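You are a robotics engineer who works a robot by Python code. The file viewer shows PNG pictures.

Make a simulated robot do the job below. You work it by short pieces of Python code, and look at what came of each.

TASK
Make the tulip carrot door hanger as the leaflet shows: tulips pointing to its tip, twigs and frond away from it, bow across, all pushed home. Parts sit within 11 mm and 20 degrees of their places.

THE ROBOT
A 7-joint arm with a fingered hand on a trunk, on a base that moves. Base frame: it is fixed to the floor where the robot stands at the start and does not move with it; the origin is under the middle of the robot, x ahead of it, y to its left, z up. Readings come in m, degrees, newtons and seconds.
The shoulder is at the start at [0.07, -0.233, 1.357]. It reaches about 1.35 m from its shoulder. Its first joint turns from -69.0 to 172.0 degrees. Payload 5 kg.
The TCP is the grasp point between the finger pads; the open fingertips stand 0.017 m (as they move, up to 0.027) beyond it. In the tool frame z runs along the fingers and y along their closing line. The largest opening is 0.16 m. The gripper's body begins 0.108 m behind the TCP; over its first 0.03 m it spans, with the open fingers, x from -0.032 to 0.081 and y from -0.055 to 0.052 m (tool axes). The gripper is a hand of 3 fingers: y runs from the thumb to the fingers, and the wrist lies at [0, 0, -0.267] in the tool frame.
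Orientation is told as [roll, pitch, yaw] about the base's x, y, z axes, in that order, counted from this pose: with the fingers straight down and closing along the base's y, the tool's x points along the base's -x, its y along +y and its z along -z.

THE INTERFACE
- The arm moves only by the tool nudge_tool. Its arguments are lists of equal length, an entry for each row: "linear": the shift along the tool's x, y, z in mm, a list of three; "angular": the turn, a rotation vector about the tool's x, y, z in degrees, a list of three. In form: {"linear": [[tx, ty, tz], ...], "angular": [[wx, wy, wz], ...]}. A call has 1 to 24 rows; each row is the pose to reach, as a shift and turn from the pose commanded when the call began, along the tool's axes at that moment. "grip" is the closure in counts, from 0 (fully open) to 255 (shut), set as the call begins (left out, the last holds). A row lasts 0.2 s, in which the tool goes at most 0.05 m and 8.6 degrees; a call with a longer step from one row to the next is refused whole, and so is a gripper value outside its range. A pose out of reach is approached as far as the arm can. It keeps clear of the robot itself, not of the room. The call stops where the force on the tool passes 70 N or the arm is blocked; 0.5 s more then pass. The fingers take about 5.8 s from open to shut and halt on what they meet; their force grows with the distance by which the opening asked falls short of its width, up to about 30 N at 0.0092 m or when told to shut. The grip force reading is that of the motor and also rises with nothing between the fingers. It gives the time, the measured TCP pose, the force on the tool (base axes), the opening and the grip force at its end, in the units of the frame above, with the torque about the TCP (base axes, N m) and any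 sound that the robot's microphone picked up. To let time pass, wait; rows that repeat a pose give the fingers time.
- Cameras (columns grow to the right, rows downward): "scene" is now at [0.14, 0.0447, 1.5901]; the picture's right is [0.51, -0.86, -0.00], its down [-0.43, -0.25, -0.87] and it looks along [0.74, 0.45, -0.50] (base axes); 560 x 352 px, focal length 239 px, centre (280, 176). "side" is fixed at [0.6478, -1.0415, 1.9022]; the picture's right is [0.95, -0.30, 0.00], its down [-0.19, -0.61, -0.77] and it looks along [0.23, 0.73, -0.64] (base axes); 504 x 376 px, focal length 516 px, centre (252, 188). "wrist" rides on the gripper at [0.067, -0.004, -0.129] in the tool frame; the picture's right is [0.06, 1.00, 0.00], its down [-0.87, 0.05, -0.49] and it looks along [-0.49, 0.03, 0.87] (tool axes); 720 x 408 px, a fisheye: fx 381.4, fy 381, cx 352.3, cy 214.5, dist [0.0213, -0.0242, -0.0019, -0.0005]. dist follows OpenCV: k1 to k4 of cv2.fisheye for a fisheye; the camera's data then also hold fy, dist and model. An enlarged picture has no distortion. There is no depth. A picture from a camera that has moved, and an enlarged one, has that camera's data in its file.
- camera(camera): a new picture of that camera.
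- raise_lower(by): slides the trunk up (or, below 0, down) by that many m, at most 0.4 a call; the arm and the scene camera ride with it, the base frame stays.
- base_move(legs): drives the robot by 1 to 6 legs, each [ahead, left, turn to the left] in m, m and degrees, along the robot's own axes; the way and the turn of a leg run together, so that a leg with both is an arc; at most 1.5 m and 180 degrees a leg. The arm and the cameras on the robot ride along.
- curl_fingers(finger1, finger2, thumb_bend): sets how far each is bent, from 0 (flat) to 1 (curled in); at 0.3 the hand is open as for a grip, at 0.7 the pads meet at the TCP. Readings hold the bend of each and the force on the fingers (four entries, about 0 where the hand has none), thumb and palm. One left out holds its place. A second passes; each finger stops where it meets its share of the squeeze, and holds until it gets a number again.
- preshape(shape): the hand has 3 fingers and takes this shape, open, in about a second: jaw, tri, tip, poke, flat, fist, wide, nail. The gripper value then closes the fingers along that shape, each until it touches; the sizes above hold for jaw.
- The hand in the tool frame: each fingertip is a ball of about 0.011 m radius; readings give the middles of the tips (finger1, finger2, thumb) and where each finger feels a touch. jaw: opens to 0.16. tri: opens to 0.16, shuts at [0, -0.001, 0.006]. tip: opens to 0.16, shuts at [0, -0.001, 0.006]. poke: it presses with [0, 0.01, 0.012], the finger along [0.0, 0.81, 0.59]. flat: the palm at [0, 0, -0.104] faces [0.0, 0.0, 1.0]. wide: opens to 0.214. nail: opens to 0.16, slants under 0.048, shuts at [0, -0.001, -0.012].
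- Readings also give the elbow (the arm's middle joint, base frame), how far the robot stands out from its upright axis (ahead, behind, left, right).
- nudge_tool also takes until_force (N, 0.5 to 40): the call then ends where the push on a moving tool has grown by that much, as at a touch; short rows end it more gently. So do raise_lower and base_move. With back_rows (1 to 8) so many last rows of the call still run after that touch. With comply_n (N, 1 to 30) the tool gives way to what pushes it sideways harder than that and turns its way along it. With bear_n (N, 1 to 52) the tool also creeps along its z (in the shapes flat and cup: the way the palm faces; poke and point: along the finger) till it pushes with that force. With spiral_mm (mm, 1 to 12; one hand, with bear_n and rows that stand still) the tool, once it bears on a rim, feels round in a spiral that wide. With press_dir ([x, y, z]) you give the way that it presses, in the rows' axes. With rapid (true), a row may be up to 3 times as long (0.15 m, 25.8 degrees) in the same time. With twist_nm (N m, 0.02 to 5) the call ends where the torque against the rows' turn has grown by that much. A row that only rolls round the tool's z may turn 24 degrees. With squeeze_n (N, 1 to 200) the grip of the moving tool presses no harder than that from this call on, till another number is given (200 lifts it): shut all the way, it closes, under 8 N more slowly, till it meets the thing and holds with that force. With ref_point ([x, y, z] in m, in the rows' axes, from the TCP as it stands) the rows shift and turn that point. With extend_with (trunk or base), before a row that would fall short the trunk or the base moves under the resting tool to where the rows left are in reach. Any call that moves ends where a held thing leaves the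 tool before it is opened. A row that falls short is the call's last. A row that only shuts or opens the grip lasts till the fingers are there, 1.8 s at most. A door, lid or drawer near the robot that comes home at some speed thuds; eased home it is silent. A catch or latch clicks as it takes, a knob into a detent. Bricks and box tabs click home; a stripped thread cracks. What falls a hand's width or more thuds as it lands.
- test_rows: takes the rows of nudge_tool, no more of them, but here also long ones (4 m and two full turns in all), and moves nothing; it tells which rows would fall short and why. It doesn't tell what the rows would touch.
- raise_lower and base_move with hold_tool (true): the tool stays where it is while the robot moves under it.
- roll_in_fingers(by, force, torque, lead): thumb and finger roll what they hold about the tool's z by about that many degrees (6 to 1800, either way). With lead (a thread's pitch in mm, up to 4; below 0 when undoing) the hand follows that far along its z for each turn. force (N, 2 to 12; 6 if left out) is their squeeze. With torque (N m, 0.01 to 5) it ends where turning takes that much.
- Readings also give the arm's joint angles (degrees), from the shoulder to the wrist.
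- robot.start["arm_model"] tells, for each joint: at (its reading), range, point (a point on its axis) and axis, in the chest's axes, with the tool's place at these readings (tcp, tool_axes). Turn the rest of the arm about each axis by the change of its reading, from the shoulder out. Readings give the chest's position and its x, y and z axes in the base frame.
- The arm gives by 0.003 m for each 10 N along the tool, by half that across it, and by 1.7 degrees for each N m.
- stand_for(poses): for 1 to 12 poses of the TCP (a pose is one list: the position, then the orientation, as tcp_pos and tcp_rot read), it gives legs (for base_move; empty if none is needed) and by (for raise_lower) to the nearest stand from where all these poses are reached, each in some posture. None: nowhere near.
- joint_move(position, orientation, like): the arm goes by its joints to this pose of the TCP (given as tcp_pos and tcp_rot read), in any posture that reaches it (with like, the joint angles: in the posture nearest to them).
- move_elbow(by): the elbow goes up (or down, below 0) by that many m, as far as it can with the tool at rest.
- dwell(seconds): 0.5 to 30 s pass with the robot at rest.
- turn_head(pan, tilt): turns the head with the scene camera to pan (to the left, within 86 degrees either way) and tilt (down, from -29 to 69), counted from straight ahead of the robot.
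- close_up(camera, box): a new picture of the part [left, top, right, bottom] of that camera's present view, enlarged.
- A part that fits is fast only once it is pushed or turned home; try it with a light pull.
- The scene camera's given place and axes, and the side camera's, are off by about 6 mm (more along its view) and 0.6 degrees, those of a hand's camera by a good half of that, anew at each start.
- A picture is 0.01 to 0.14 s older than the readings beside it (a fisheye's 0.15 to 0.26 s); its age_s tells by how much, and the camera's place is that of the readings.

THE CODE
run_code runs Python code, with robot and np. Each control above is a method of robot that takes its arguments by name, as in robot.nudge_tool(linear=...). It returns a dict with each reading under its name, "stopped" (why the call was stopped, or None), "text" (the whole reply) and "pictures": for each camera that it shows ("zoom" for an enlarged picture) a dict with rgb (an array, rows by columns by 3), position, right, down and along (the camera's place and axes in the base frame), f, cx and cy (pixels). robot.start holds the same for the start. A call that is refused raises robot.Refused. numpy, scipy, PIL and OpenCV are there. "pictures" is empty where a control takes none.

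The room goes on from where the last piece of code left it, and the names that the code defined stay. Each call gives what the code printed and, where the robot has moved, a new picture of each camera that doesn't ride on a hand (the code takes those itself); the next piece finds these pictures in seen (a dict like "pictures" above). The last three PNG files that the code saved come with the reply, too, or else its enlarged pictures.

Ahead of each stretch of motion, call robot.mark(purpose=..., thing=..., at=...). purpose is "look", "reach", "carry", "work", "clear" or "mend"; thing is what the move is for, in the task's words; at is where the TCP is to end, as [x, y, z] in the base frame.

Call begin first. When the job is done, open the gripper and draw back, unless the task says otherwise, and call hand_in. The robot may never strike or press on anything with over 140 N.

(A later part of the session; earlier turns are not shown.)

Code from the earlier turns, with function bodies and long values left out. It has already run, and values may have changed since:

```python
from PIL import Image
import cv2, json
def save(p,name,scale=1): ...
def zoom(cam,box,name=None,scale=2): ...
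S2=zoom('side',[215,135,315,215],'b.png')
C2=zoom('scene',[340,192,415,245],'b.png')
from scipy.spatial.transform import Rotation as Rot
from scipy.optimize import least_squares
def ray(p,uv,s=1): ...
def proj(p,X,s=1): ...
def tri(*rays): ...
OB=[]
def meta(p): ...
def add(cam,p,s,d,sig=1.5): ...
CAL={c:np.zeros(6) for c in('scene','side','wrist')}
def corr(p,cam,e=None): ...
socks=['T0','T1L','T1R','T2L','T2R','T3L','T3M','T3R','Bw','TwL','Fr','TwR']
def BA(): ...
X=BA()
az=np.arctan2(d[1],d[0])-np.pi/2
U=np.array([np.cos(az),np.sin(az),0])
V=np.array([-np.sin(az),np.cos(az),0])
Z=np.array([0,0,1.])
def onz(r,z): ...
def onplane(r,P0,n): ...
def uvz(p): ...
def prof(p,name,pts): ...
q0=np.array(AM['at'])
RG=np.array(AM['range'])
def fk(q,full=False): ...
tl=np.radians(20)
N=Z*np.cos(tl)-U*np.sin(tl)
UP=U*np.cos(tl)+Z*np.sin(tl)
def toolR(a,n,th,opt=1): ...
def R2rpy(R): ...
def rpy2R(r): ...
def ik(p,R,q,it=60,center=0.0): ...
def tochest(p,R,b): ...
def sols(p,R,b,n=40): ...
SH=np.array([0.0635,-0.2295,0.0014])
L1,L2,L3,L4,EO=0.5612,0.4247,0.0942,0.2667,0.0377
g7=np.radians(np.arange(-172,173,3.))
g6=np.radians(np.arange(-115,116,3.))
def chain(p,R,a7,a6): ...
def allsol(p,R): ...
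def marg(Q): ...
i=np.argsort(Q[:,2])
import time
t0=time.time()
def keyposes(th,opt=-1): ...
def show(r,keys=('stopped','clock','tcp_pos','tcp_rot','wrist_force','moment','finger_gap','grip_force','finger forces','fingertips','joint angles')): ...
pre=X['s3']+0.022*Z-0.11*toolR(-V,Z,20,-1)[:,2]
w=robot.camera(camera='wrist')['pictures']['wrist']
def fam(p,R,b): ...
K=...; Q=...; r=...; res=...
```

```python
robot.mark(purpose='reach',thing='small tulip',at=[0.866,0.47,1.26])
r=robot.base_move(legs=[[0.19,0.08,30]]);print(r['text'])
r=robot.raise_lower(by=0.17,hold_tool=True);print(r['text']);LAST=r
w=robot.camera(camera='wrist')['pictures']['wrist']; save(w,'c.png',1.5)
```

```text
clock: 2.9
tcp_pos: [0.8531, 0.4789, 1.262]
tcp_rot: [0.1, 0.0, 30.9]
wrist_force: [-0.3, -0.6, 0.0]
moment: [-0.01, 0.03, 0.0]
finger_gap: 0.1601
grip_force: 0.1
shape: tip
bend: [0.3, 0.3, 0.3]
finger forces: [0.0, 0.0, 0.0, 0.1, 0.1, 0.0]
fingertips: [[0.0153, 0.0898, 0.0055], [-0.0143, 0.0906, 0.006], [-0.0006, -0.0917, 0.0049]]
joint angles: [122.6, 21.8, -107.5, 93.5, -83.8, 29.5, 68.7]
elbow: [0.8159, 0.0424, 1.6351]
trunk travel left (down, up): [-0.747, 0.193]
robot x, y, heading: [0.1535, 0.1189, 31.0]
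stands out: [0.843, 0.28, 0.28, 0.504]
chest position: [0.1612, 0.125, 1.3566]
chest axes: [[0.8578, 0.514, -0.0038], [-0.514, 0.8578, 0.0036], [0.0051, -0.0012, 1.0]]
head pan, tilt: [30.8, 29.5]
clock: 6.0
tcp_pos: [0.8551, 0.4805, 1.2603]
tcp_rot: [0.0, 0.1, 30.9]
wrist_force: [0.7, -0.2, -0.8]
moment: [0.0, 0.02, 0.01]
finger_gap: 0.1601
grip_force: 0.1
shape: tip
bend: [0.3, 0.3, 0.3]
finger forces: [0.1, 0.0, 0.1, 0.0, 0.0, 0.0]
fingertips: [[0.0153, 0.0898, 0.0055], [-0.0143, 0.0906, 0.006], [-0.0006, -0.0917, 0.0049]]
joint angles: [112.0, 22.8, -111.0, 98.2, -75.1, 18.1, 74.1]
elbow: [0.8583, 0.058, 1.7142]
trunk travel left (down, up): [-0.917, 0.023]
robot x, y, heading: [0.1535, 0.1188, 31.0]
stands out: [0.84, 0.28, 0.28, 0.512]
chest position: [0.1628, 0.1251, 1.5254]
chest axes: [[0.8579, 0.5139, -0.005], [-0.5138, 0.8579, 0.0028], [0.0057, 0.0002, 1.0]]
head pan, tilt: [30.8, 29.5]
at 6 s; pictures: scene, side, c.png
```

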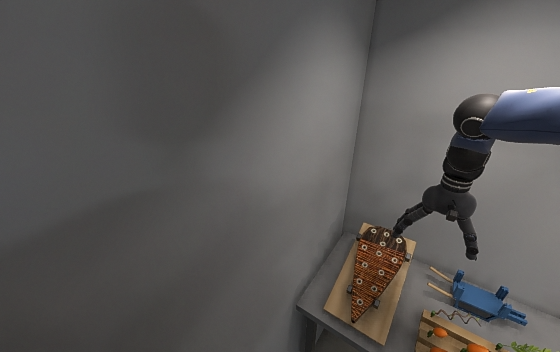

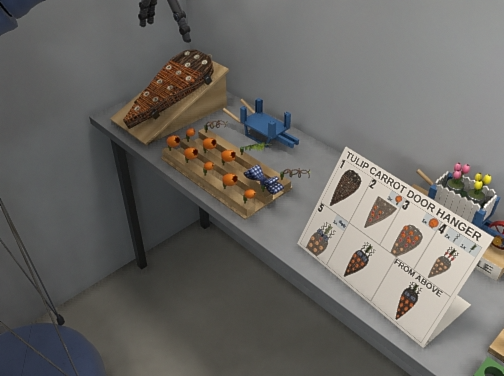

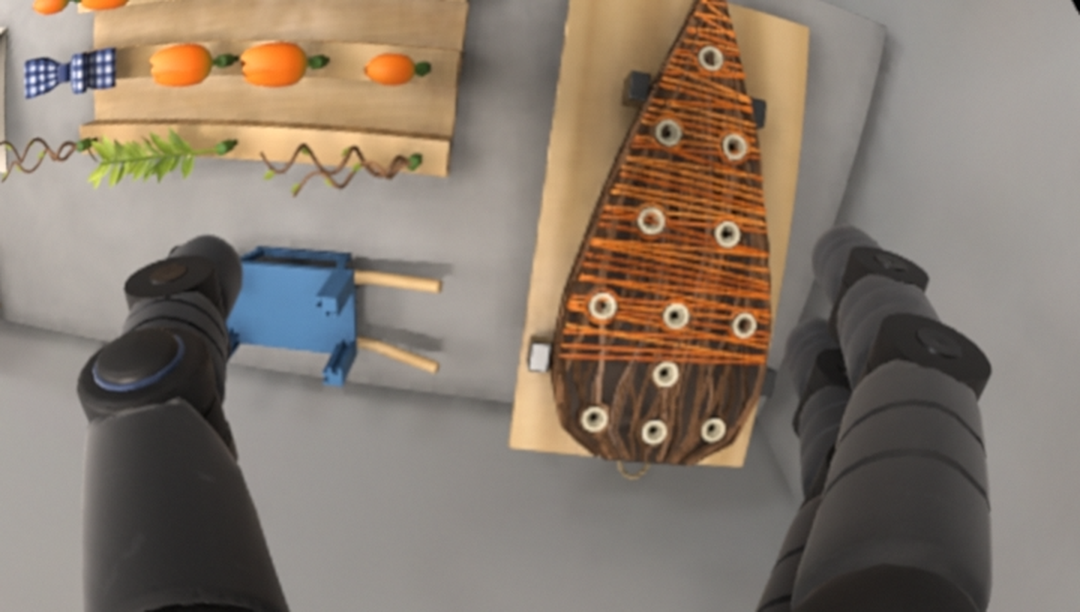

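```python
robot.mark(purpose='look',thing='carrot and rack',at=list(LAST['tcp_pos']))
r=robot.turn_head(pan=-8,tilt=45);LAST=r;show(r)
def rings(p,cam,names=socks,draw=None,tol=0.012):
    pc=corr(p,cam);im=p['rgb'].astype(np.uint8);out={}
    big=cv2.resize(im,None,fx=3,fy=3,interpolation=cv2.INTER_CUBIC);vis=big.copy()
    for n in names:
        c=proj(pc,X[n],3);rad=np.linalg.norm(proj(pc,X[n]+0.01*V,3)-c)
        if not(rad<c[0]<big.shape[1]-rad and rad<c[1]<big.shape[0]-rad):continue
        x0,y0=np.maximum((c-2.5*rad).astype(int),0);x1,y1=(c+2.5*rad).astype(int)
        sub=big[y0:y1,x0:x1].astype(float);B=sub[...,2]
        m=((B>0.68*np.percentile(B,98))&(sub[...,2]>0.68*sub[...,0])).astype(np.uint8)
        cs,_=cv2.findContours(m,cv2.RETR_EXTERNAL,cv2.CHAIN_APPROX_NONE)
        ex=cv2.contourArea(np.array([proj(pc,X[n]+0.01*(np.cos(t)*V+np.sin(t)*UP),3) for t in np.linspace(0,6.283,40)],np.float32))
        for k in cs:
            if len(k)<20:continue
            e=cv2.fitEllipse(k);ar=np.pi*e[1][0]*e[1][1]/4
            if 0.75<ar/ex<1.4 and abs(cv2.contourArea(k)/ar-1)<0.03:
                ce=np.array(e[0])+[x0,y0]
                if np.linalg.norm(ce-c)<tol/0.01*rad:
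                    out[n]=ce;cv2.ellipse(vis,((ce[0],ce[1]),e[1],e[2]),(0,255,0),2)
    if draw: Image.fromarray(cv2.resize(vis,None,fx=0.5,fy=0.5,interpolation=cv2.INTER_AREA)).save(draw)
    return out
Wa=zoom('wrist',[385,20,520,175]);Wb=zoom('wrist',[375,185,520,310]);Wc=zoom('wrist',[90,15,310,135],'c.png',1.5)
Ca=zoom('scene',list(np.concatenate([proj(corr(robot.camera(camera='scene')['pictures']['scene'],'scene'),X['T2L']-0.03*V)+d for d in (np.array([-50,-42]),np.array([50,42]))]).round()))
for p,c,f in ((Wa,'wrist','a.png'),(Wb,'wrist',None),(Ca,'scene','b.png')):
    o=rings(p,c,draw=f)
    for n,uv in o.items():
        q=onplane(ray(corr(p,c),uv,3),X[n],N)-X[n];print(c,n,np.round([q@UP*1000,q@V*1000],1))
```

```text
stopped=None; clock=7.4; tcp_pos=[0.8548, 0.4812, 1.2605]; tcp_rot=[0.0, 0.1, 30.9]; wrist_force=[-0.4, -1.0, 1.0]; moment=[0.01, -0.04, -0.02]; finger_gap=0.1601; grip_force=0.1; finger forces=[0.1, 0.0, 0.0, 0.0, 0.0, 0.0]; fingertips=[[0.0153, 0.0898, 0.0055], [-0.0143, 0.0906, 0.006], [-0.0006, -0.0917, 0.0049]]; joint angles=[112.0, 22.8, -111.0, 98.2, -75.1, 18.1, 74.1]
wrist T0 [ 2.4 -4.4]
wrist T1L [ 2.4 -4.3]
wrist T1R [ 2.2 -4.4]
wrist T2L [ 2.1 -4.7]
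wrist T2R [ 1.7 -4.6]
wrist T3L [ 1.7 -4.7]
wrist T3M [ 2.1 -4.4]
wrist T3R [ 2.1 -4.5]
wrist Bw [ 1.8 -4.6]
wrist TwL [ 1.7 -4.8]
wrist Fr [ 2.1 -4.5]
wrist TwR [ 1.9 -4.4]
scene T0 [2.1 1.5]
scene T1L [2.2 1.7]
scene T1R [2.1 1.4]
scene T2L [2.3 1.2]
scene T2R [2.1 1. ]
scene T3L [2.1 1.4]
scene T3M [2.5 1.3]
scene T3R [2.3 1.1]
scene Bw [2.6 1. ]
scene TwL [2.8 1. ]
scene TwR [2.7 1.1]
at 7 s; pictures: scene, side, c.png, a.png, b.png
```

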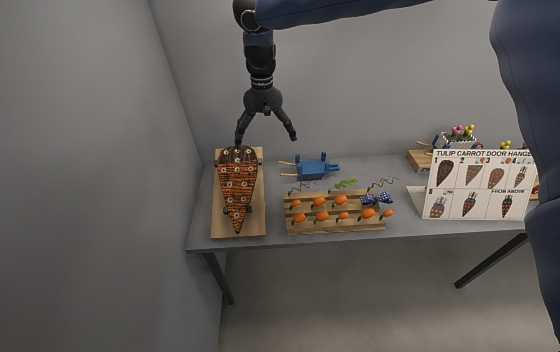

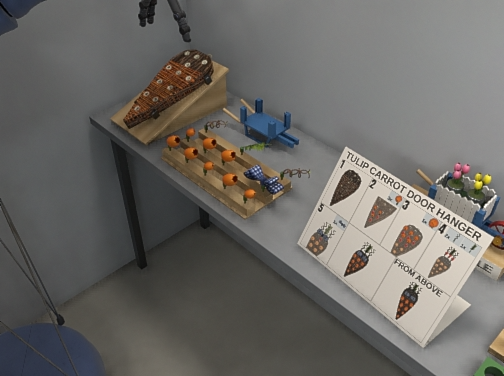

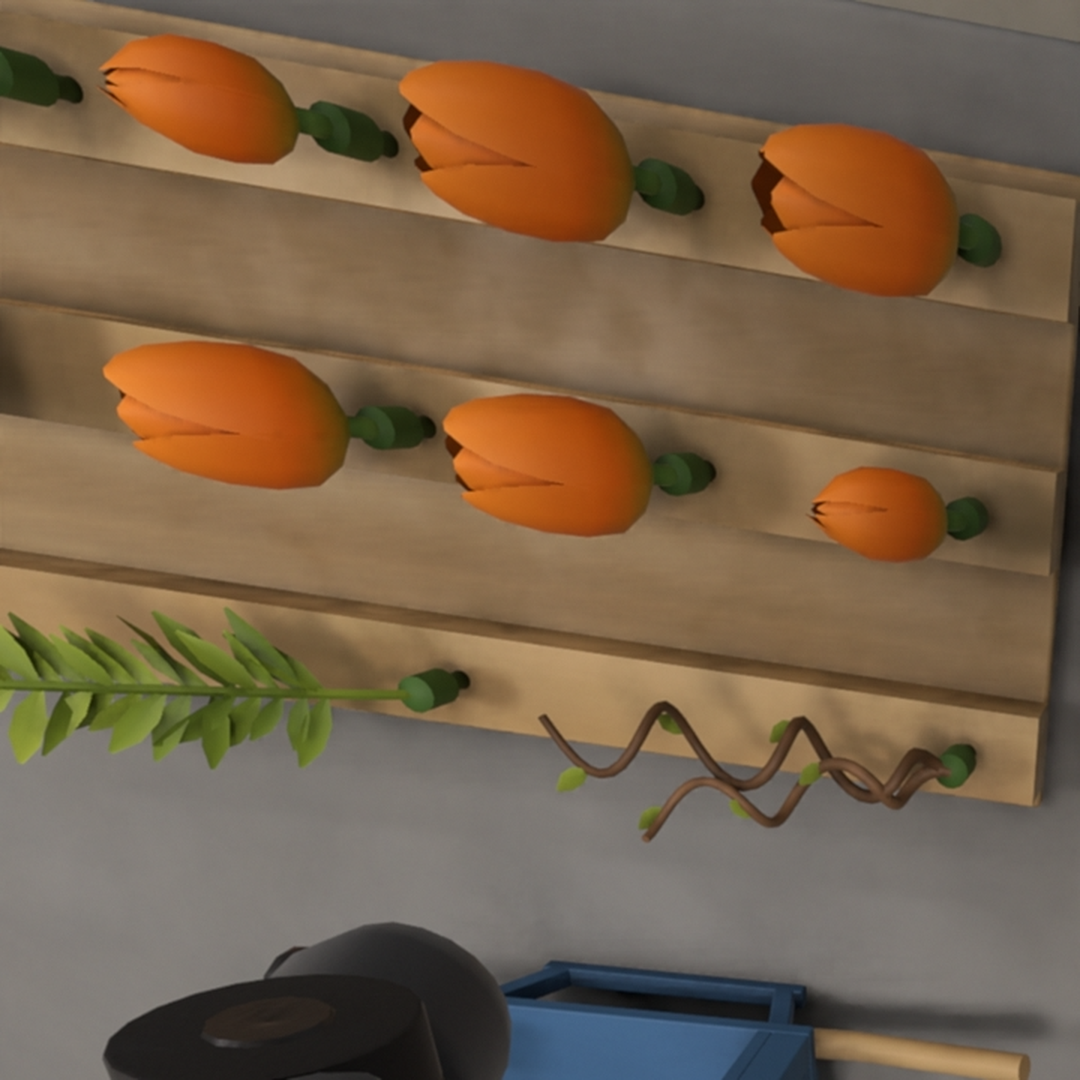

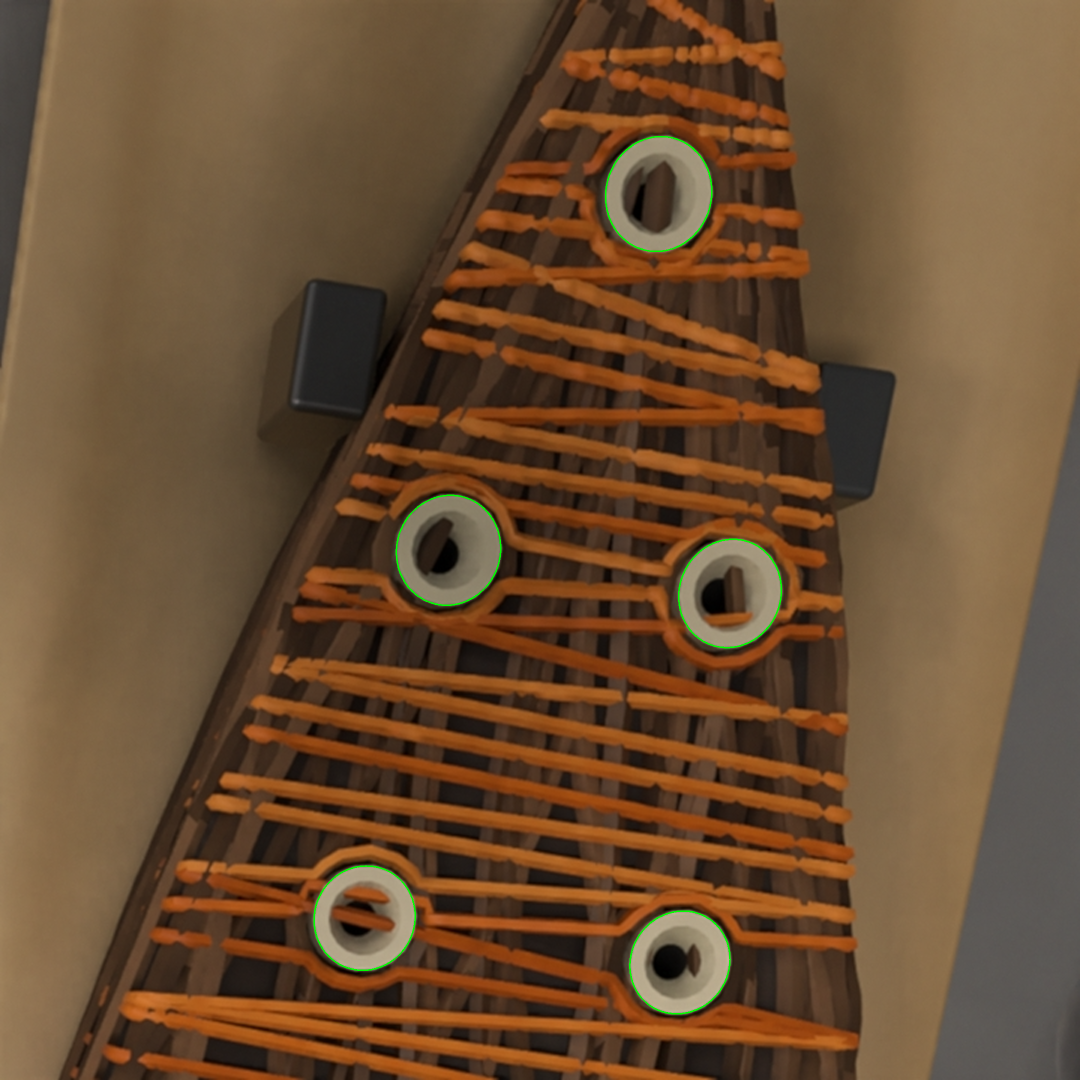

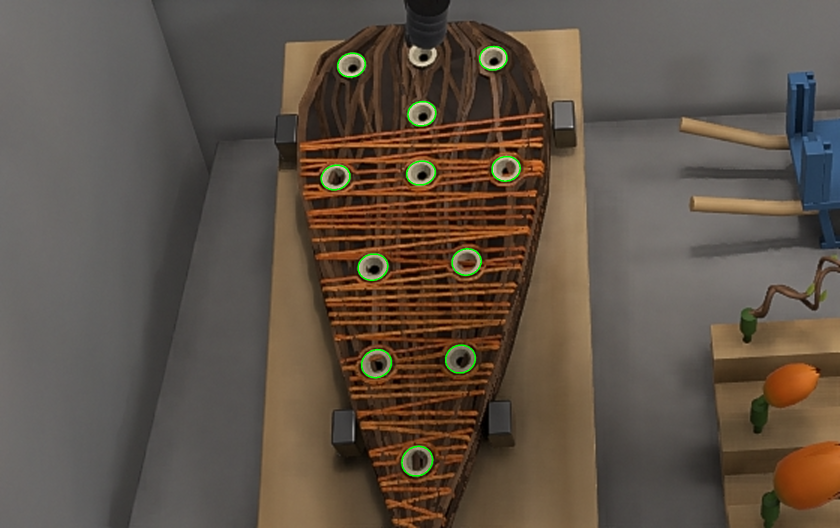

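```python
for p,c in ((Wa,'wrist'),(Wb,'wrist'),(Ca,'scene')): add(c,p,3,rings(p,c),5 if c=='wrist' else 2.5)
add('wrist',Wc,1.5,{'s2':(386,145),'L4':(424,428),'fr':(460,681),'frtop':(419,692),'L5':(68,89),'s1tip':(814,511),'s2tip':(106,80)},3)
X=BA()
for n in ['s1','s3','twA','T0','Fr']: print(n,uvz(X[n]))
from scipy.spatial.transform import Slerp
from scipy.ndimage import gaussian_filter1d
def pose(r=None):
    r=r or LAST; return np.array(r['tcp_pos'],float),rpy2R(r['tcp_rot'])
def plan(wps,start=None,vl=0.04,va=7.5,blend=0.0,ease=True,nmin=1):
    p0,R0=start or pose();W=[(p0,R0)]+list(wps)
    d=[max(np.linalg.norm(b[0]-a[0])/vl,np.degrees(Rot.from_matrix(a[1].T@b[1]).magnitude())/va,1e-6) for a,b in zip(W,W[1:])]
    s=np.concatenate([[0],np.cumsum(d)]);ss=np.linspace(0,s[-1],400)
    mid=Slerp([0,1],Rot.from_matrix([W[0][1],W[-1][1]]))(0.5)
    A=np.column_stack([np.array([np.interp(ss,s,[w[0][k] for w in W]) for k in range(3)]).T,(mid.inv()*Slerp(s,Rot.from_matrix([w[1] for w in W]))(ss)).as_rotvec()])
    if blend:
        B=np.vstack([2*A[0]-A[:0:-1],A,2*A[-1]-A[-2::-1]]);A=gaussian_filter1d(B,blend/s[-1]*400,axis=0)[399:799]
    n=max(nmin,int(np.ceil(s[-1]+(1 if ease and s[-1]>1 else 0))))
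    wt=np.ones(n)
    if ease and n>2: wt[0]=wt[-1]=0.5
    t=np.cumsum(wt)/wt.sum()*s[-1]
    A=np.array([np.interp(t,ss,A[:,k]) for k in range(6)]).T
    Ps=A[:,:3];Rs=(mid*Rot.from_rotvec(A[:,3:])).as_matrix()
    return dict(linear=((Ps-p0)@R0*1000).tolist(),angular=np.degrees(Rot.from_matrix(R0.T@Rs).as_rotvec()).tolist())
def go(wps,start=None,vl=0.04,va=7.5,blend=0.0,ease=True,nmin=1,quiet=False,**kw):
    global LAST,CMD
    rows=plan(wps,start,vl,va,blend,ease,nmin)
    LAST=robot.nudge_tool(**rows,**kw);CMD=wps[-1]
    if not quiet: show(LAST)
    p,R=pose();print('  rows',len(rows['linear']),'err mm(uvz)',np.round(uvz(p-CMD[0])*1000,1),'deg',np.round(np.degrees(Rot.from_matrix(CMD[1].T@R).as_rotvec()),1))
    return LAST
TH=20
Rr=toolR(-V,Z,TH,-1)
pre=X['s1']+0.022*Z-0.10*Rr[:,2]
print(robot.test_rows(**plan([(pre,Rr)]))['text'])
```

```text
scene [-2.8452 -3.9489 15.4227] [-0.094  -0.0061  0.6825]
side [-0.2044  0.6119  3.2436] [-0.3309  0.0642  0.1523]
wrist [0.3426 2.3935 3.692 ] [-0.1257 -0.1692  0.0311]
rms 0.48677787585242066 max 2.2032372932901
s1 [ 0.9617 -0.0375  0.8953]
s3 [ 0.8849 -0.3975  0.8953]
twA [ 1.0415 -0.0377  0.8954]
T0 [0.9154 0.183  0.9473]
Fr [1.1937 0.1817 1.0482]
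every row is in reach
fingertips at the last pose, as now bent (base frame): [[0.788, 0.37, 1.012], [0.775, 0.395, 1.002], [0.944, 0.464, 1.008]]
at 7 s; pictures: scene, side
```

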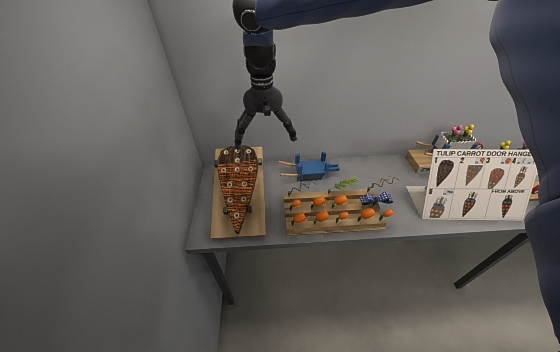

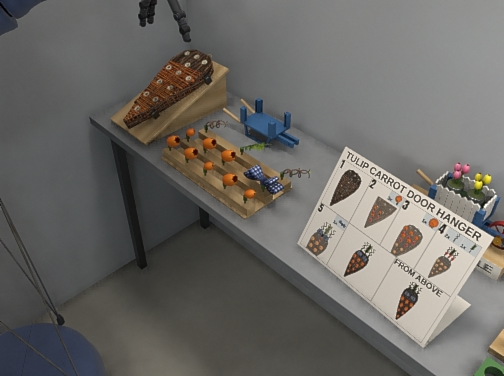

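```python
robot.mark(purpose='reach',thing='small tulip',at=(X['s1']+0.026*Z).tolist())
r=go([(pre,Rr)],nmin=21,grip=204)
w=robot.camera(camera='wrist')['pictures']['wrist']; save(w,'c.png',1.5)
def zat(cam,P,half,name=None,scale=None):
    p=corr(robot.camera(camera=cam)['pictures'][cam],cam);c=proj(p,P);H,Wd=p['rgb'].shape[:2]
    h=half*p['f']/abs((P-p['position'])@p['along']);asp=1 if cam=='wrist' else Wd/H
    box=[max(0,c[0]-h*asp),max(0,c[1]-h),min(Wd,c[0]+h*asp),min(H,c[1]+h)]
    return zoom(cam,[int(round(v)) for v in box],name,scale or (1.5 if cam=='wrist' else 2))
p,R=pose()
a=zat('scene',p-0.0*R[:,2],0.12,'a.png');b=zat('side',p,0.13,'b.png')
```

```text
stopped=None; clock=12.1; tcp_pos=[0.8629, 0.4223, 1.0124]; tcp_rot=[-0.1, 19.8, 116.3]; wrist_force=[0.2, -0.4, -0.4]; moment=[-0.03, -0.02, 0.02]; finger_gap=0.0309; grip_force=0.0; finger forces=[0.0, 0.0, 0.0, 0.0, 0.1, 0.0]; fingertips=[[0.0156, 0.0266, 0.0062], [-0.0147, 0.0267, 0.0059], [0.0004, -0.0279, 0.0043]]; joint angles=[103.4, 7.5, -134.5, 92.6, -67.1, 10.0, -5.0]
  rows 21 err mm(uvz) [-1.  -1.8  1.1] deg [ 0.1 -0.2  0.1]
at 12 s; pictures: scene, side, c.png, a.png, b.png
```

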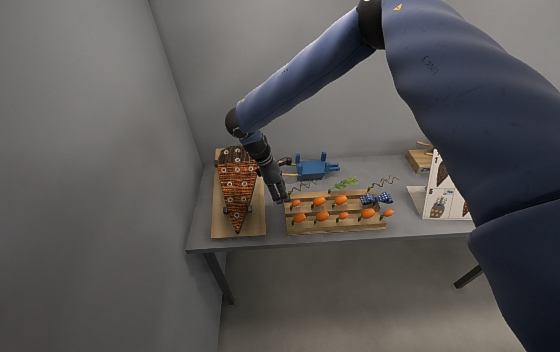

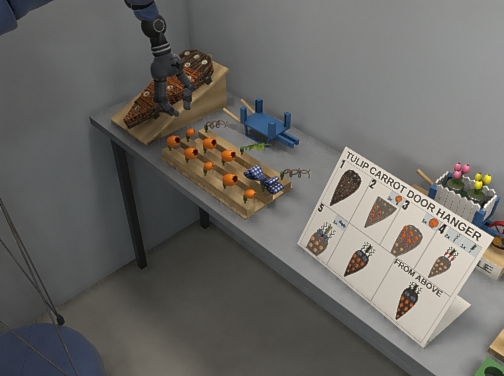

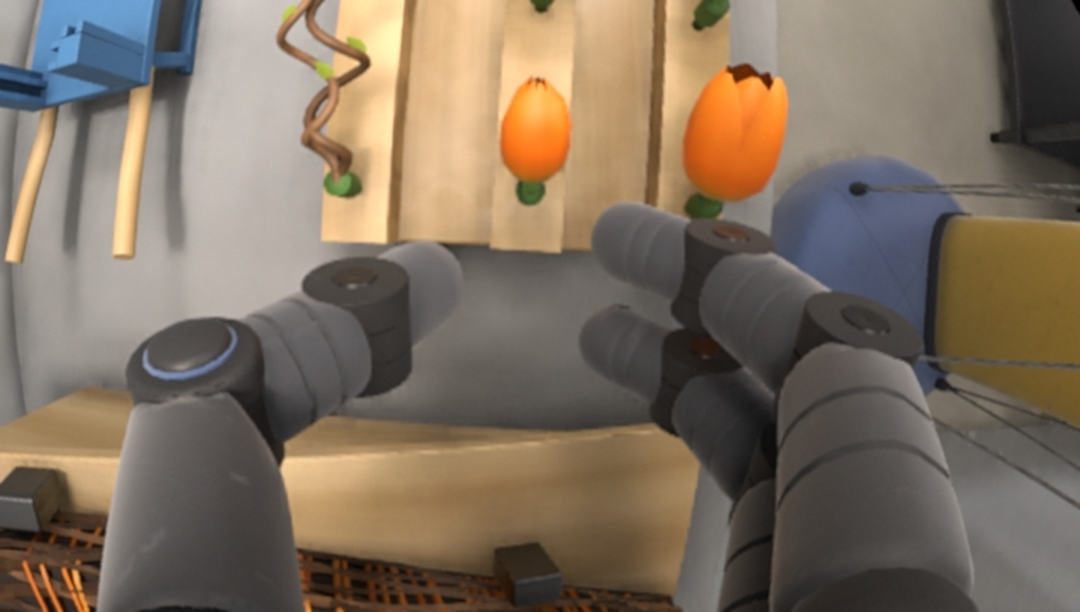

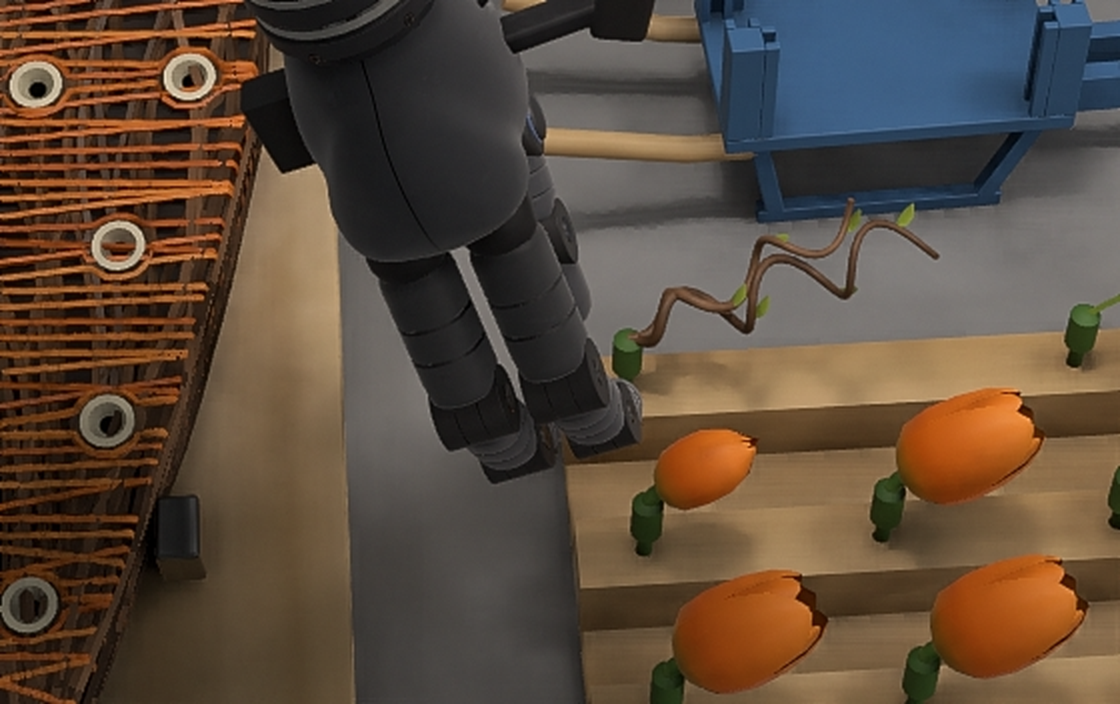

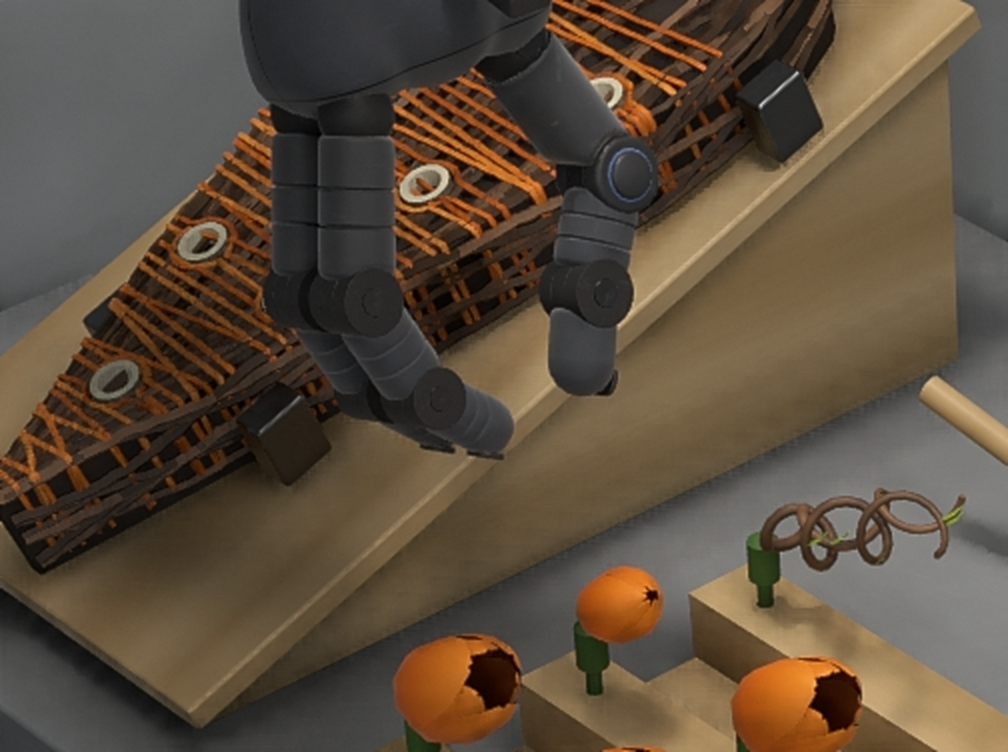

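```python
Wf=w;Sf=b;Cf=a
p,R=pose()
def intool(pic,uv,s,x0,pr=None):
    p,R=pr or pose()
    q=onplane(ray(pic,uv,s),p+R[:,0]*x0,R[:,0]);return np.round((q-p)@R*1000,1)
Wd=zoom('wrist',[230,105,530,300],'a.png',1.5)
We=zoom('wrist',[320,30,535,160],'b.png',1.5)
Wg=zoom('wrist',[170,0,280,150],'c.png',1.5)
for nm,uw,us in [('f1 DIP',(730,233),(442,398)),('f1 PIP',(865,320),(374,300)),('th IP',(356,277),(605,296)),('th MP',(190,347),(627,172))]:
    q,e=tri(ray(corr(Wf,'wrist'),uw,1.5),ray(corr(Sf,'side'),us,2));print(nm,np.round((q-p)@R*1000,1),e)
    q,e=tri(ray(Wf,uw,1.5),ray(corr(Sf,'side'),us,2));print('  uncorr',np.round((q-p)@R*1000,1),e)
for t in LAST['fingertips']: print(proj(corr(Wd,'wrist'),p+R@t,1.5),proj(Wd,p+R@t,1.5),proj(corr(Sf,'side'),p+R@t,2))
for n in ['s1','L1']: print(n,proj(corr(We,'wrist'),X[n]+0.028*Z,1.5))
print(proj(corr(Wg,'wrist'),X['twA']+0.028*Z,1.5))
```

```text
f1 DIP [ 22.8  42.3 -10.3] [2.0, 2.0]
  uncorr [ 26.   43.3 -10.8] [1.3, 1.3]
f1 PIP [ 23.7  55.1 -50.5] [1.5, 1.5]
  uncorr [ 26.7  56.4 -51. ] [1.1, 1.1]
th IP [  7.7 -40.5 -13.5] [1.9, 1.9]
  uncorr [ 10.6 -40.1 -14.1] [0.7, 0.7]
th MP [  9.9 -62.7 -50.2] [1.8, 1.8]
  uncorr [ 13.1 -62.1 -51.3] [0.5, 0.5]
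[677.5419 368.3041] [670.3847 398.1859] [475.9432 423.5804]
[639.503  606.5702] [633.5599 628.1349] [427.9587 416.7763]
[182.4265 473.3613] [187.9211 499.3304] [574.6266 357.4483]
s1 [144.9871 715.7856]
L1 [693.8028 751.1123]
[590.9212 868.6377]
at 12 s; pictures: a.png, b.png, c.png
```

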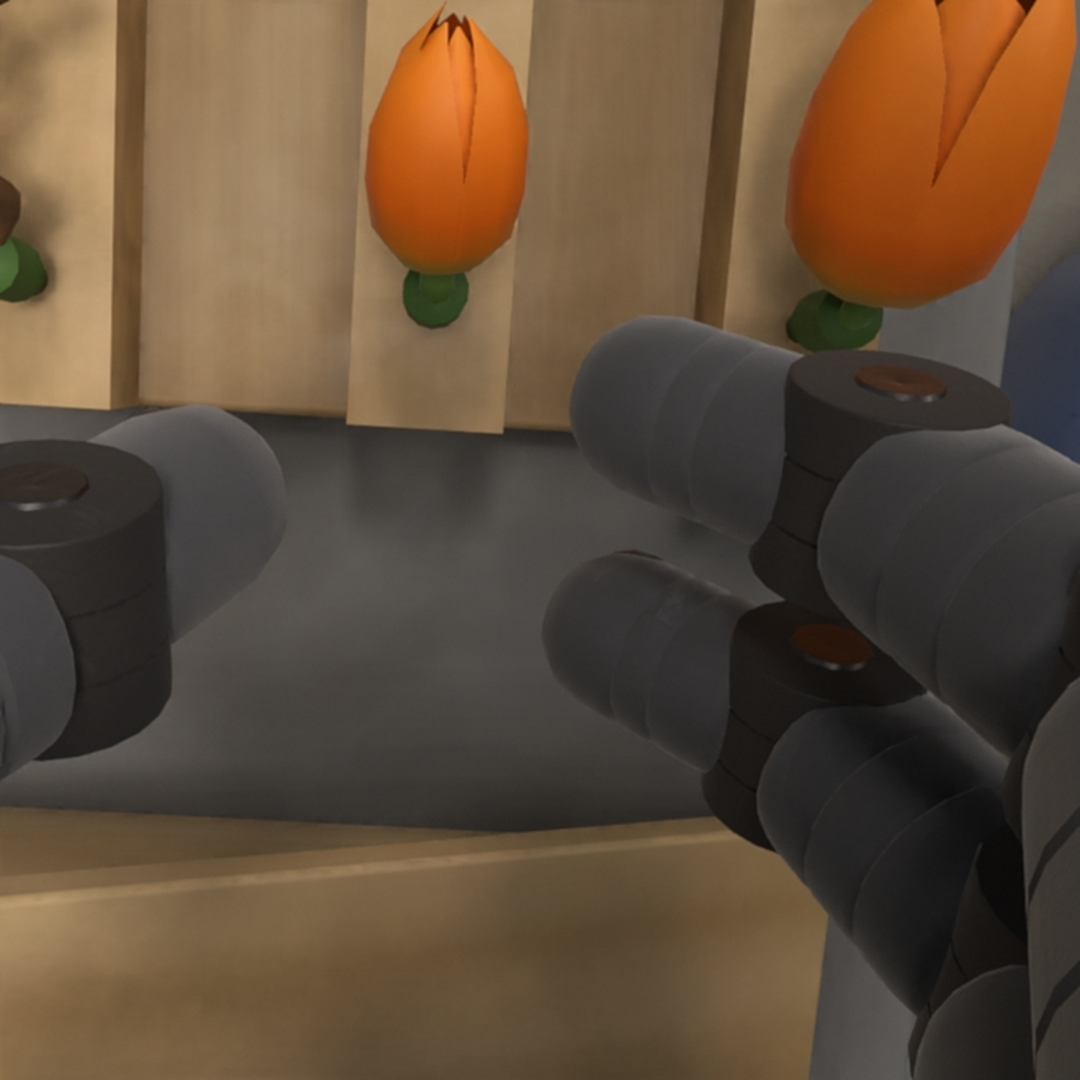

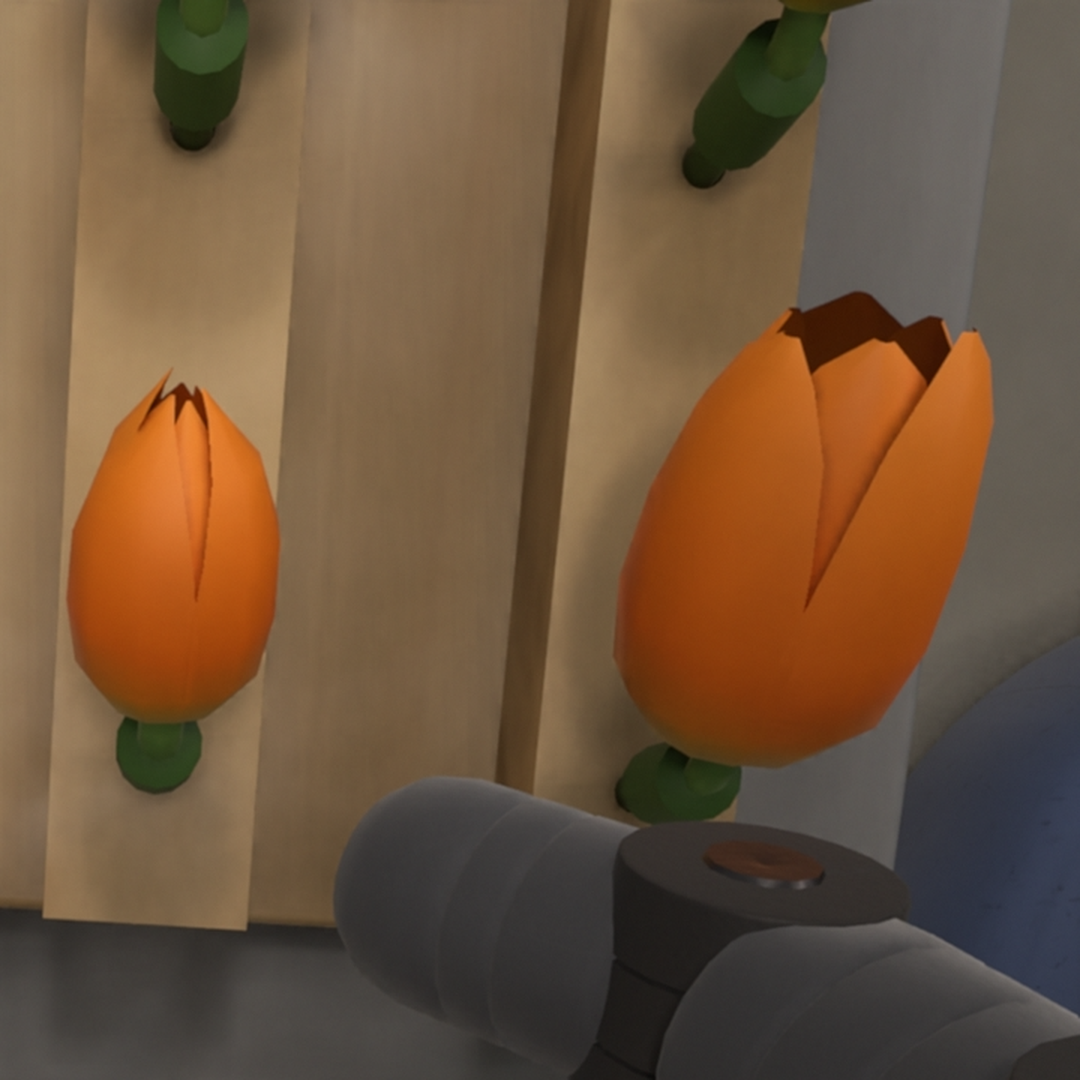

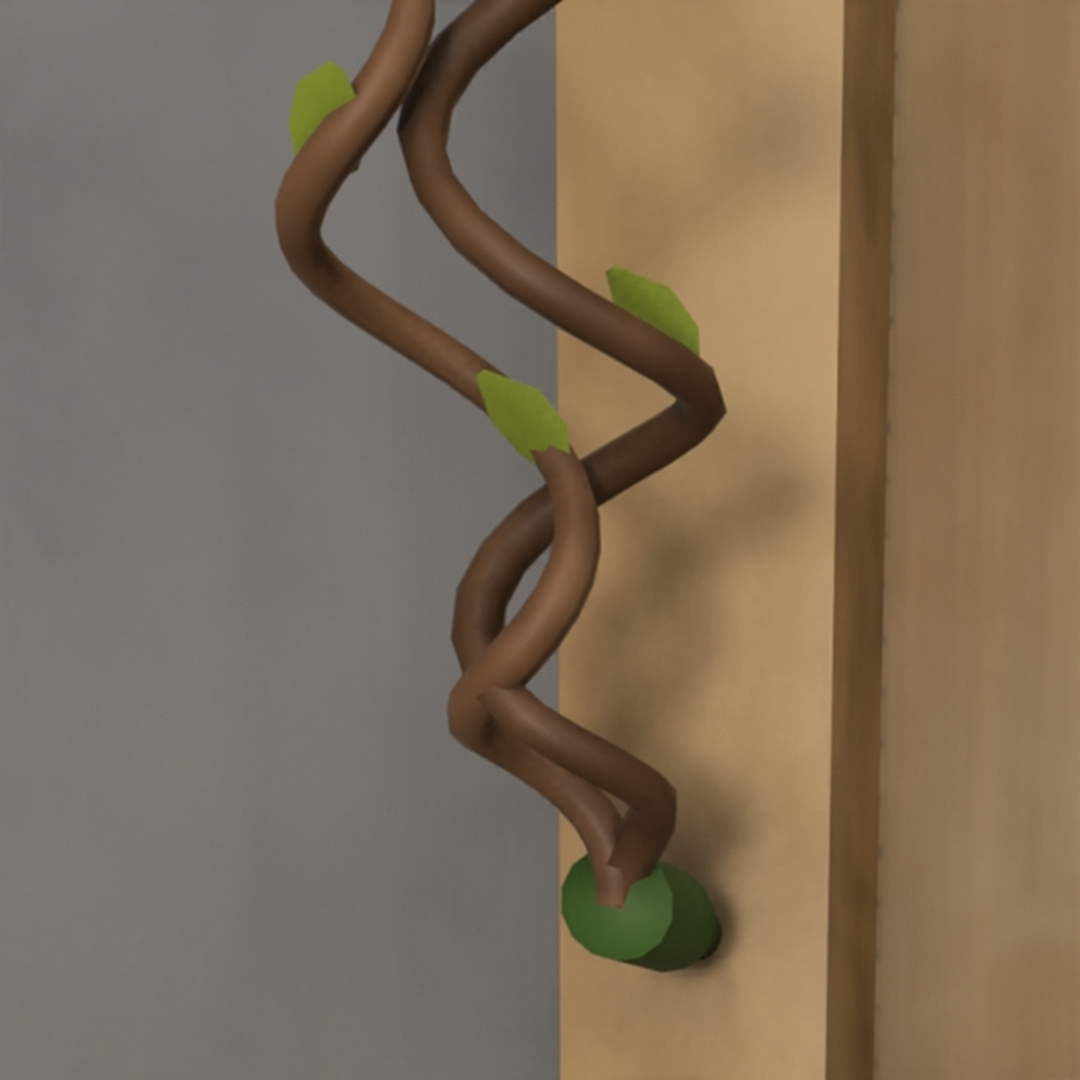

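```python
add('wrist',We,1.5,{'L3':(193,129),'L2':(704,166),'s1top':(159,747),'L3top':(203,30),'L2top':(780,67),'s1tip':(183,397)},3)
add('wrist',Wg,1.5,{'twAtop':(617,905)},3)
add('scene',Cf,2,{'s1':(645,547),'L3':(882,534),'fr':(1074,360),'twAtop':(627,341),'frtop':(1086,316)},1.5)
add('scene',Cf,3,rings(Cf,'scene'),2.5)
add('side',Sf,2,{'s1':(595,690),'twA':(766,602),'twAtop':(762,542)},1.5)
add('side',Sf,3,rings(Sf,'side'),2.5)
p,R=pose()
TIPS=[(meta(Wd),p+R@t,np.array(uv)) for t,uv in zip([[0.015,0.026,0.006],[-0.015,0.026,0.006],[0,-0.027,0.005]],[(662,408),(622,632),(195,497)])]
RK={'L1':(0,0),'L2':(0,1),'s2':(0,2),'L5':(0,3),'s3':(0,4),'s1':(75,0),'L3':(75,1),'L4':(75,2),'bow':(75,4),'twA':(155,0),'fr':(155,2),'twB':(155,4)}
def BA2():
    groups=sorted({(o[1],)+tuple(np.round(o[2]['position'],2)) for o in OB if o[1]!='side'})
    gi=[groups.index((o[1],)+tuple(np.round(o[2]['position'],2))) if o[1]!='side' else -1 for o in OB]
    old=[g[2]<0.1 and (g[3]<1.6 if g[0]=='scene' else g[3]>1.38) for g in groups]
    free=sorted({o[0] for o in OB if o[0] not in RK and o[0][:-3] not in RK}|{o[0] for o in OB if o[0].endswith('tip')})
    cams=list(CAL);ng=len(groups)
    def unpack(x):
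        E={c:x[6*i:6*i+6] for i,c in enumerate(cams)};rk=x[18:22];st=x[22:25];G=x[25:25+6*ng].reshape(-1,6)
        Y=dict(zip(free,x[25+6*ng:].reshape(-1,3)))
        u=np.array([np.cos(rk[3]),np.sin(rk[3]),0]);v=np.cross(Z,u)
        for n,(a,b) in RK.items(): Y[n]=rk[:3]+u*a/1000-v*0.09*b;Y[n+'top']=Y[n]+0.028*Z
        return E,rk,st,G,Y
    def res(x):
        E,rk,st,G,Y=unpack(x);r=[];cache={}
        for (n,c,p,uv,s,sg),g in zip(OB,gi):
            key=(c,p['f'],p['cx'],g)
            if key not in cache: cache[key]=corr(p,c,E[c]+(G[g] if g>=0 else 0))
            P=Y[n]
            if g>=0 and old[g]: P=P+np.array([st[0]-st[2]*P[1],st[1]+st[2]*P[0],0])
            r.append((proj(cache[key],P,s)-uv)/sg)
        for p,P,uv in TIPS: r.append((proj(corr(p,'wrist',E['wrist']),P,1.5)-uv)/5)
        for c in cams: r.append(E[c]/((0.55 if c=='wrist' else 1)*np.array([.004,.004,.008,.007,.007,.007])))
        r.append(st/np.array([.004,.004,.005]));r.append((G/np.array([.001,.001,.001,.002,.002,.002])).ravel())
        return np.concatenate(r)
    x0=np.concatenate([np.concatenate([CAL[c] for c in cams]),X['L1'],[az],np.zeros(3+6*ng),np.array([X[n] for n in free]).ravel()])
    sol=least_squares(res,x0,x_scale=0.001,max_nfev=8)
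    E,rk,st,G,Y=unpack(sol.x)
    for c in cams: CAL[c]=E[c].copy();print(c,CAL[c][:3]*1000,np.degrees(CAL[c][3:]))
    print('az',np.degrees(rk[3]),'stand',st*1000,'rms',np.sqrt(np.mean(sol.fun**2)),np.abs(sol.fun).max())
    for g,e in zip(groups,G): print(g[0],np.array(g[1:]),np.round(e*1000,1))
    return Y,rk[3]
X,az=BA2()
U=np.array([np.cos(az),np.sin(az),0]);V=np.cross(Z,U);N=Z*np.cos(tl)-U*np.sin(tl); UP=U*np.cos(tl)+Z*np.sin(tl)
print(uvz(X['L1']),uvz(X['T0']))
for n in socks: q=X[n]-X['T0'];print(n,np.round([q@UP*1000,q@V*1000,q@N*1000],1))
for n in ('s1','s2','s3'): print(uvz(X[n+'tip']-X[n])*1000)
```

```text
scene [-2.5055 -2.1028 11.5178] [-0.064  -0.112   0.4835]
side [-0.5913  0.1353  2.3931] [-0.3268 -0.0058 -0.0046]
wrist [ 0.6343 -0.4529  0.1105] [-0.1457 -0.0526 -0.1371]
az 26.292244191350147 stand [-1.0865 -0.0578  0.8462] rms 0.5521699944521928 2.5560664924196885
scene [0.14 0.04 1.59] [-0.4 -0.2 -0.4 -0.  -0.9  0.6]
scene [0.29 0.18 1.74] [ 0.2  0.   0.1 -0.1  0.6 -0.1]
scene [0.29 0.19 1.73] [0.1 0.1 0.5 0.1 0.1 0.2]
wrist [ 0.72 -0.06  1.39] [-0.3  0.3  0.5 -0.8 -1.1 -0.3]
wrist [0.8  0.44 1.39] [ 0.3  0.2  0.5 -0.4  0.6 -0.5]
wrist [0.87 0.41 1.16] [ 0.8  0.1 -0.7  0.1  0.6  0.5]
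[ 0.8832 -0.0355  0.8968] [0.911  0.1849 0.9486]
T0 [0. 0. 0.]
T1L [66.1 26.9  0.1]
T1R [ 66.2 -26.9  -0.2]
T2L [134.2  31.3  -0.5]
T2R [134.3 -30.7  -0.4]
T3L [202.2  58.2  -0.3]
T3M [202.3   0.3  -0.6]
T3R [202.2 -57.7  -0.4]
Bw [248.4   0.4  -0.8]
TwL [290.5  50.6  -1. ]
Fr [296.3   0.4  -0.7]
TwR [290.4 -49.7  -0.5]
[  0.6148 -38.3758  59.0145]
[  0.627  -38.7709  59.5808]
[  0.7298 -38.7066  60.2874]
at 12 s; pictures: none, as the robot has not moved
```

```python
SK={'T0':(0,0),'T1L':(66,27),'T1R':(66,-27),'T2L':(134,31),'T2R':(134,-31),'T3L':(202,58),'T3M':(202,0),'T3R':(202,-58),'Bw':(248,0),'TwL':(290,50),'Fr':(296,0),'TwR':(290,-50)}
O0=np.mean([X[n]-(a*UP+b*V)/1000 for n,(a,b) in SK.items()],0)
for n,(a,b) in SK.items(): X[n]=O0+(a*UP+b*V)/1000
def seg(a,b,n=None):
    a=np.array(a,float);b=np.array(b,float);n=n or max(2,int(np.linalg.norm((a-b)[:3])/4)+1);return np.linspace(a,b,n)
# part frame mm: x lean, y = z cross x, z up from the rack top (collar 10..28)
COL=seg([0,0,14,6],[0,0,25,6])
e_=np.array([np.cos(np.radians(32)),0,np.sin(np.radians(32))]);B0=np.array([5.5,0,39])
def bl(l): return np.array([[*(B0+e_*s),r] for s,r in l])
STEM=seg([0,0,28,3],[5.5,0,39,3])
BODY={'s':np.vstack([STEM,bl([(12,12.5),(15,13.7),(19,13.7),(24,11.5),(31,7.5)])]),
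'L':np.vstack([STEM,bl([(17,18),(21,20),(26,20),(32,18.5),(39,15.5)])]),
'tw':np.vstack([seg([0,0,28,3],[10,0,33,7]),seg([10,0,33,7],[50,0,48,12]),seg([50,0,48,12],[110,0,70,17])]),
'fr':np.vstack([seg([0,0,28,2],[22,0,41,3]),seg([30,0,46,13],[90,0,83,16])]),
'bow':np.vstack([[[0,y,z,8.5] for y in(-3,3) for z in (36,42)]]+[seg([s*12,0,39,7],[s*56,0,41,19]) for s in(-1,1)]+[seg([s*12,0,42,7],[s*38,0,58,16]) for s in(-1,1)])}
def kind(n): return 'tw' if n[:2]=='tw' else n if n in('fr','bow') else n[0]
def pframe(a,n): return np.array([a,np.cross(n,a),n]).T
FR=pframe(-V,Z)
def dest(s):
    a=UP if s in('TwL','Fr','TwR') else -V if s=='Bw' else -UP
    return X[s]-0.010*N,pframe(a,N)
def world(S,P,F): return np.column_stack([P*1000+S[:,:3]@F.T,S[:,3]])
def hand(gap):
    d=(gap-31)/2;S=[]
    for x in(15,-15):
        J=[[x,26.5+d,6,11],[x,43.3+0.88*d,-10.8-0.12*d,11.5],[x,56.4+0.55*d,-51-0.25*d,13],[x,42,-108,14]]
        S+=[seg(a,b) for a,b in zip(J,J[1:])]+[np.array([[x,29+d,13,5.]])]
    J=[[0,-27.5-d,5,11],[0,-40.1-0.88*d,-14.1-0.12*d,12],[0,-62.1-0.55*d,-51.3-0.25*d,14],[0,-38,-105,15]]
    S+=[seg(a,b) for a,b in zip(J,J[1:])]+[np.array([[0,-31-d,11,5.]])]
    S+=[seg([0,-22,-135,35],[0,22,-135,35],3),np.array([[70,-4,-135,22.],[-40,0,-150,20]])]
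    return np.vstack(S)
def overlay(pic,cam,S,name,s=2):
    pc=corr(pic,cam);im=cv2.resize(pic['rgb'].astype(np.uint8),None,fx=s,fy=s,interpolation=cv2.INTER_CUBIC)
    for grp in S:
        m=np.zeros(im.shape[:2],np.uint8)
        for q in grp:
            c=q[:3]/1000;d=c-pc['position']
            if d@pc['along']<0.05: continue
            d/=np.linalg.norm(d);a=np.cross(d,pc['down']);a/=np.linalg.norm(a);b=np.cross(d,a)
            cv2.fillPoly(m,[np.array([proj(pc,c+q[3]/1000*(a*np.cos(t)+b*np.sin(t)),s) for t in np.linspace(0,6.283,20)]).round().astype(np.int32)],1)
        cv2.drawContours(im,cv2.findContours(m,cv2.RETR_LIST,cv2.CHAIN_APPROX_NONE)[0],-1,(0,255,255),1)
    Image.fromarray(im).save(name)
RS=[world(np.vstack([COL,BODY[kind(n)]]),X[n],FR) for n in RK]
overlay(Sf,'side',RS+[world(hand(31),*pose())],'a.png');overlay(C2,'scene',RS,'b.png');overlay(S2,'side',RS,'c.png')
```

```text
at 12 s; pictures: a.png, b.png, c.png
```

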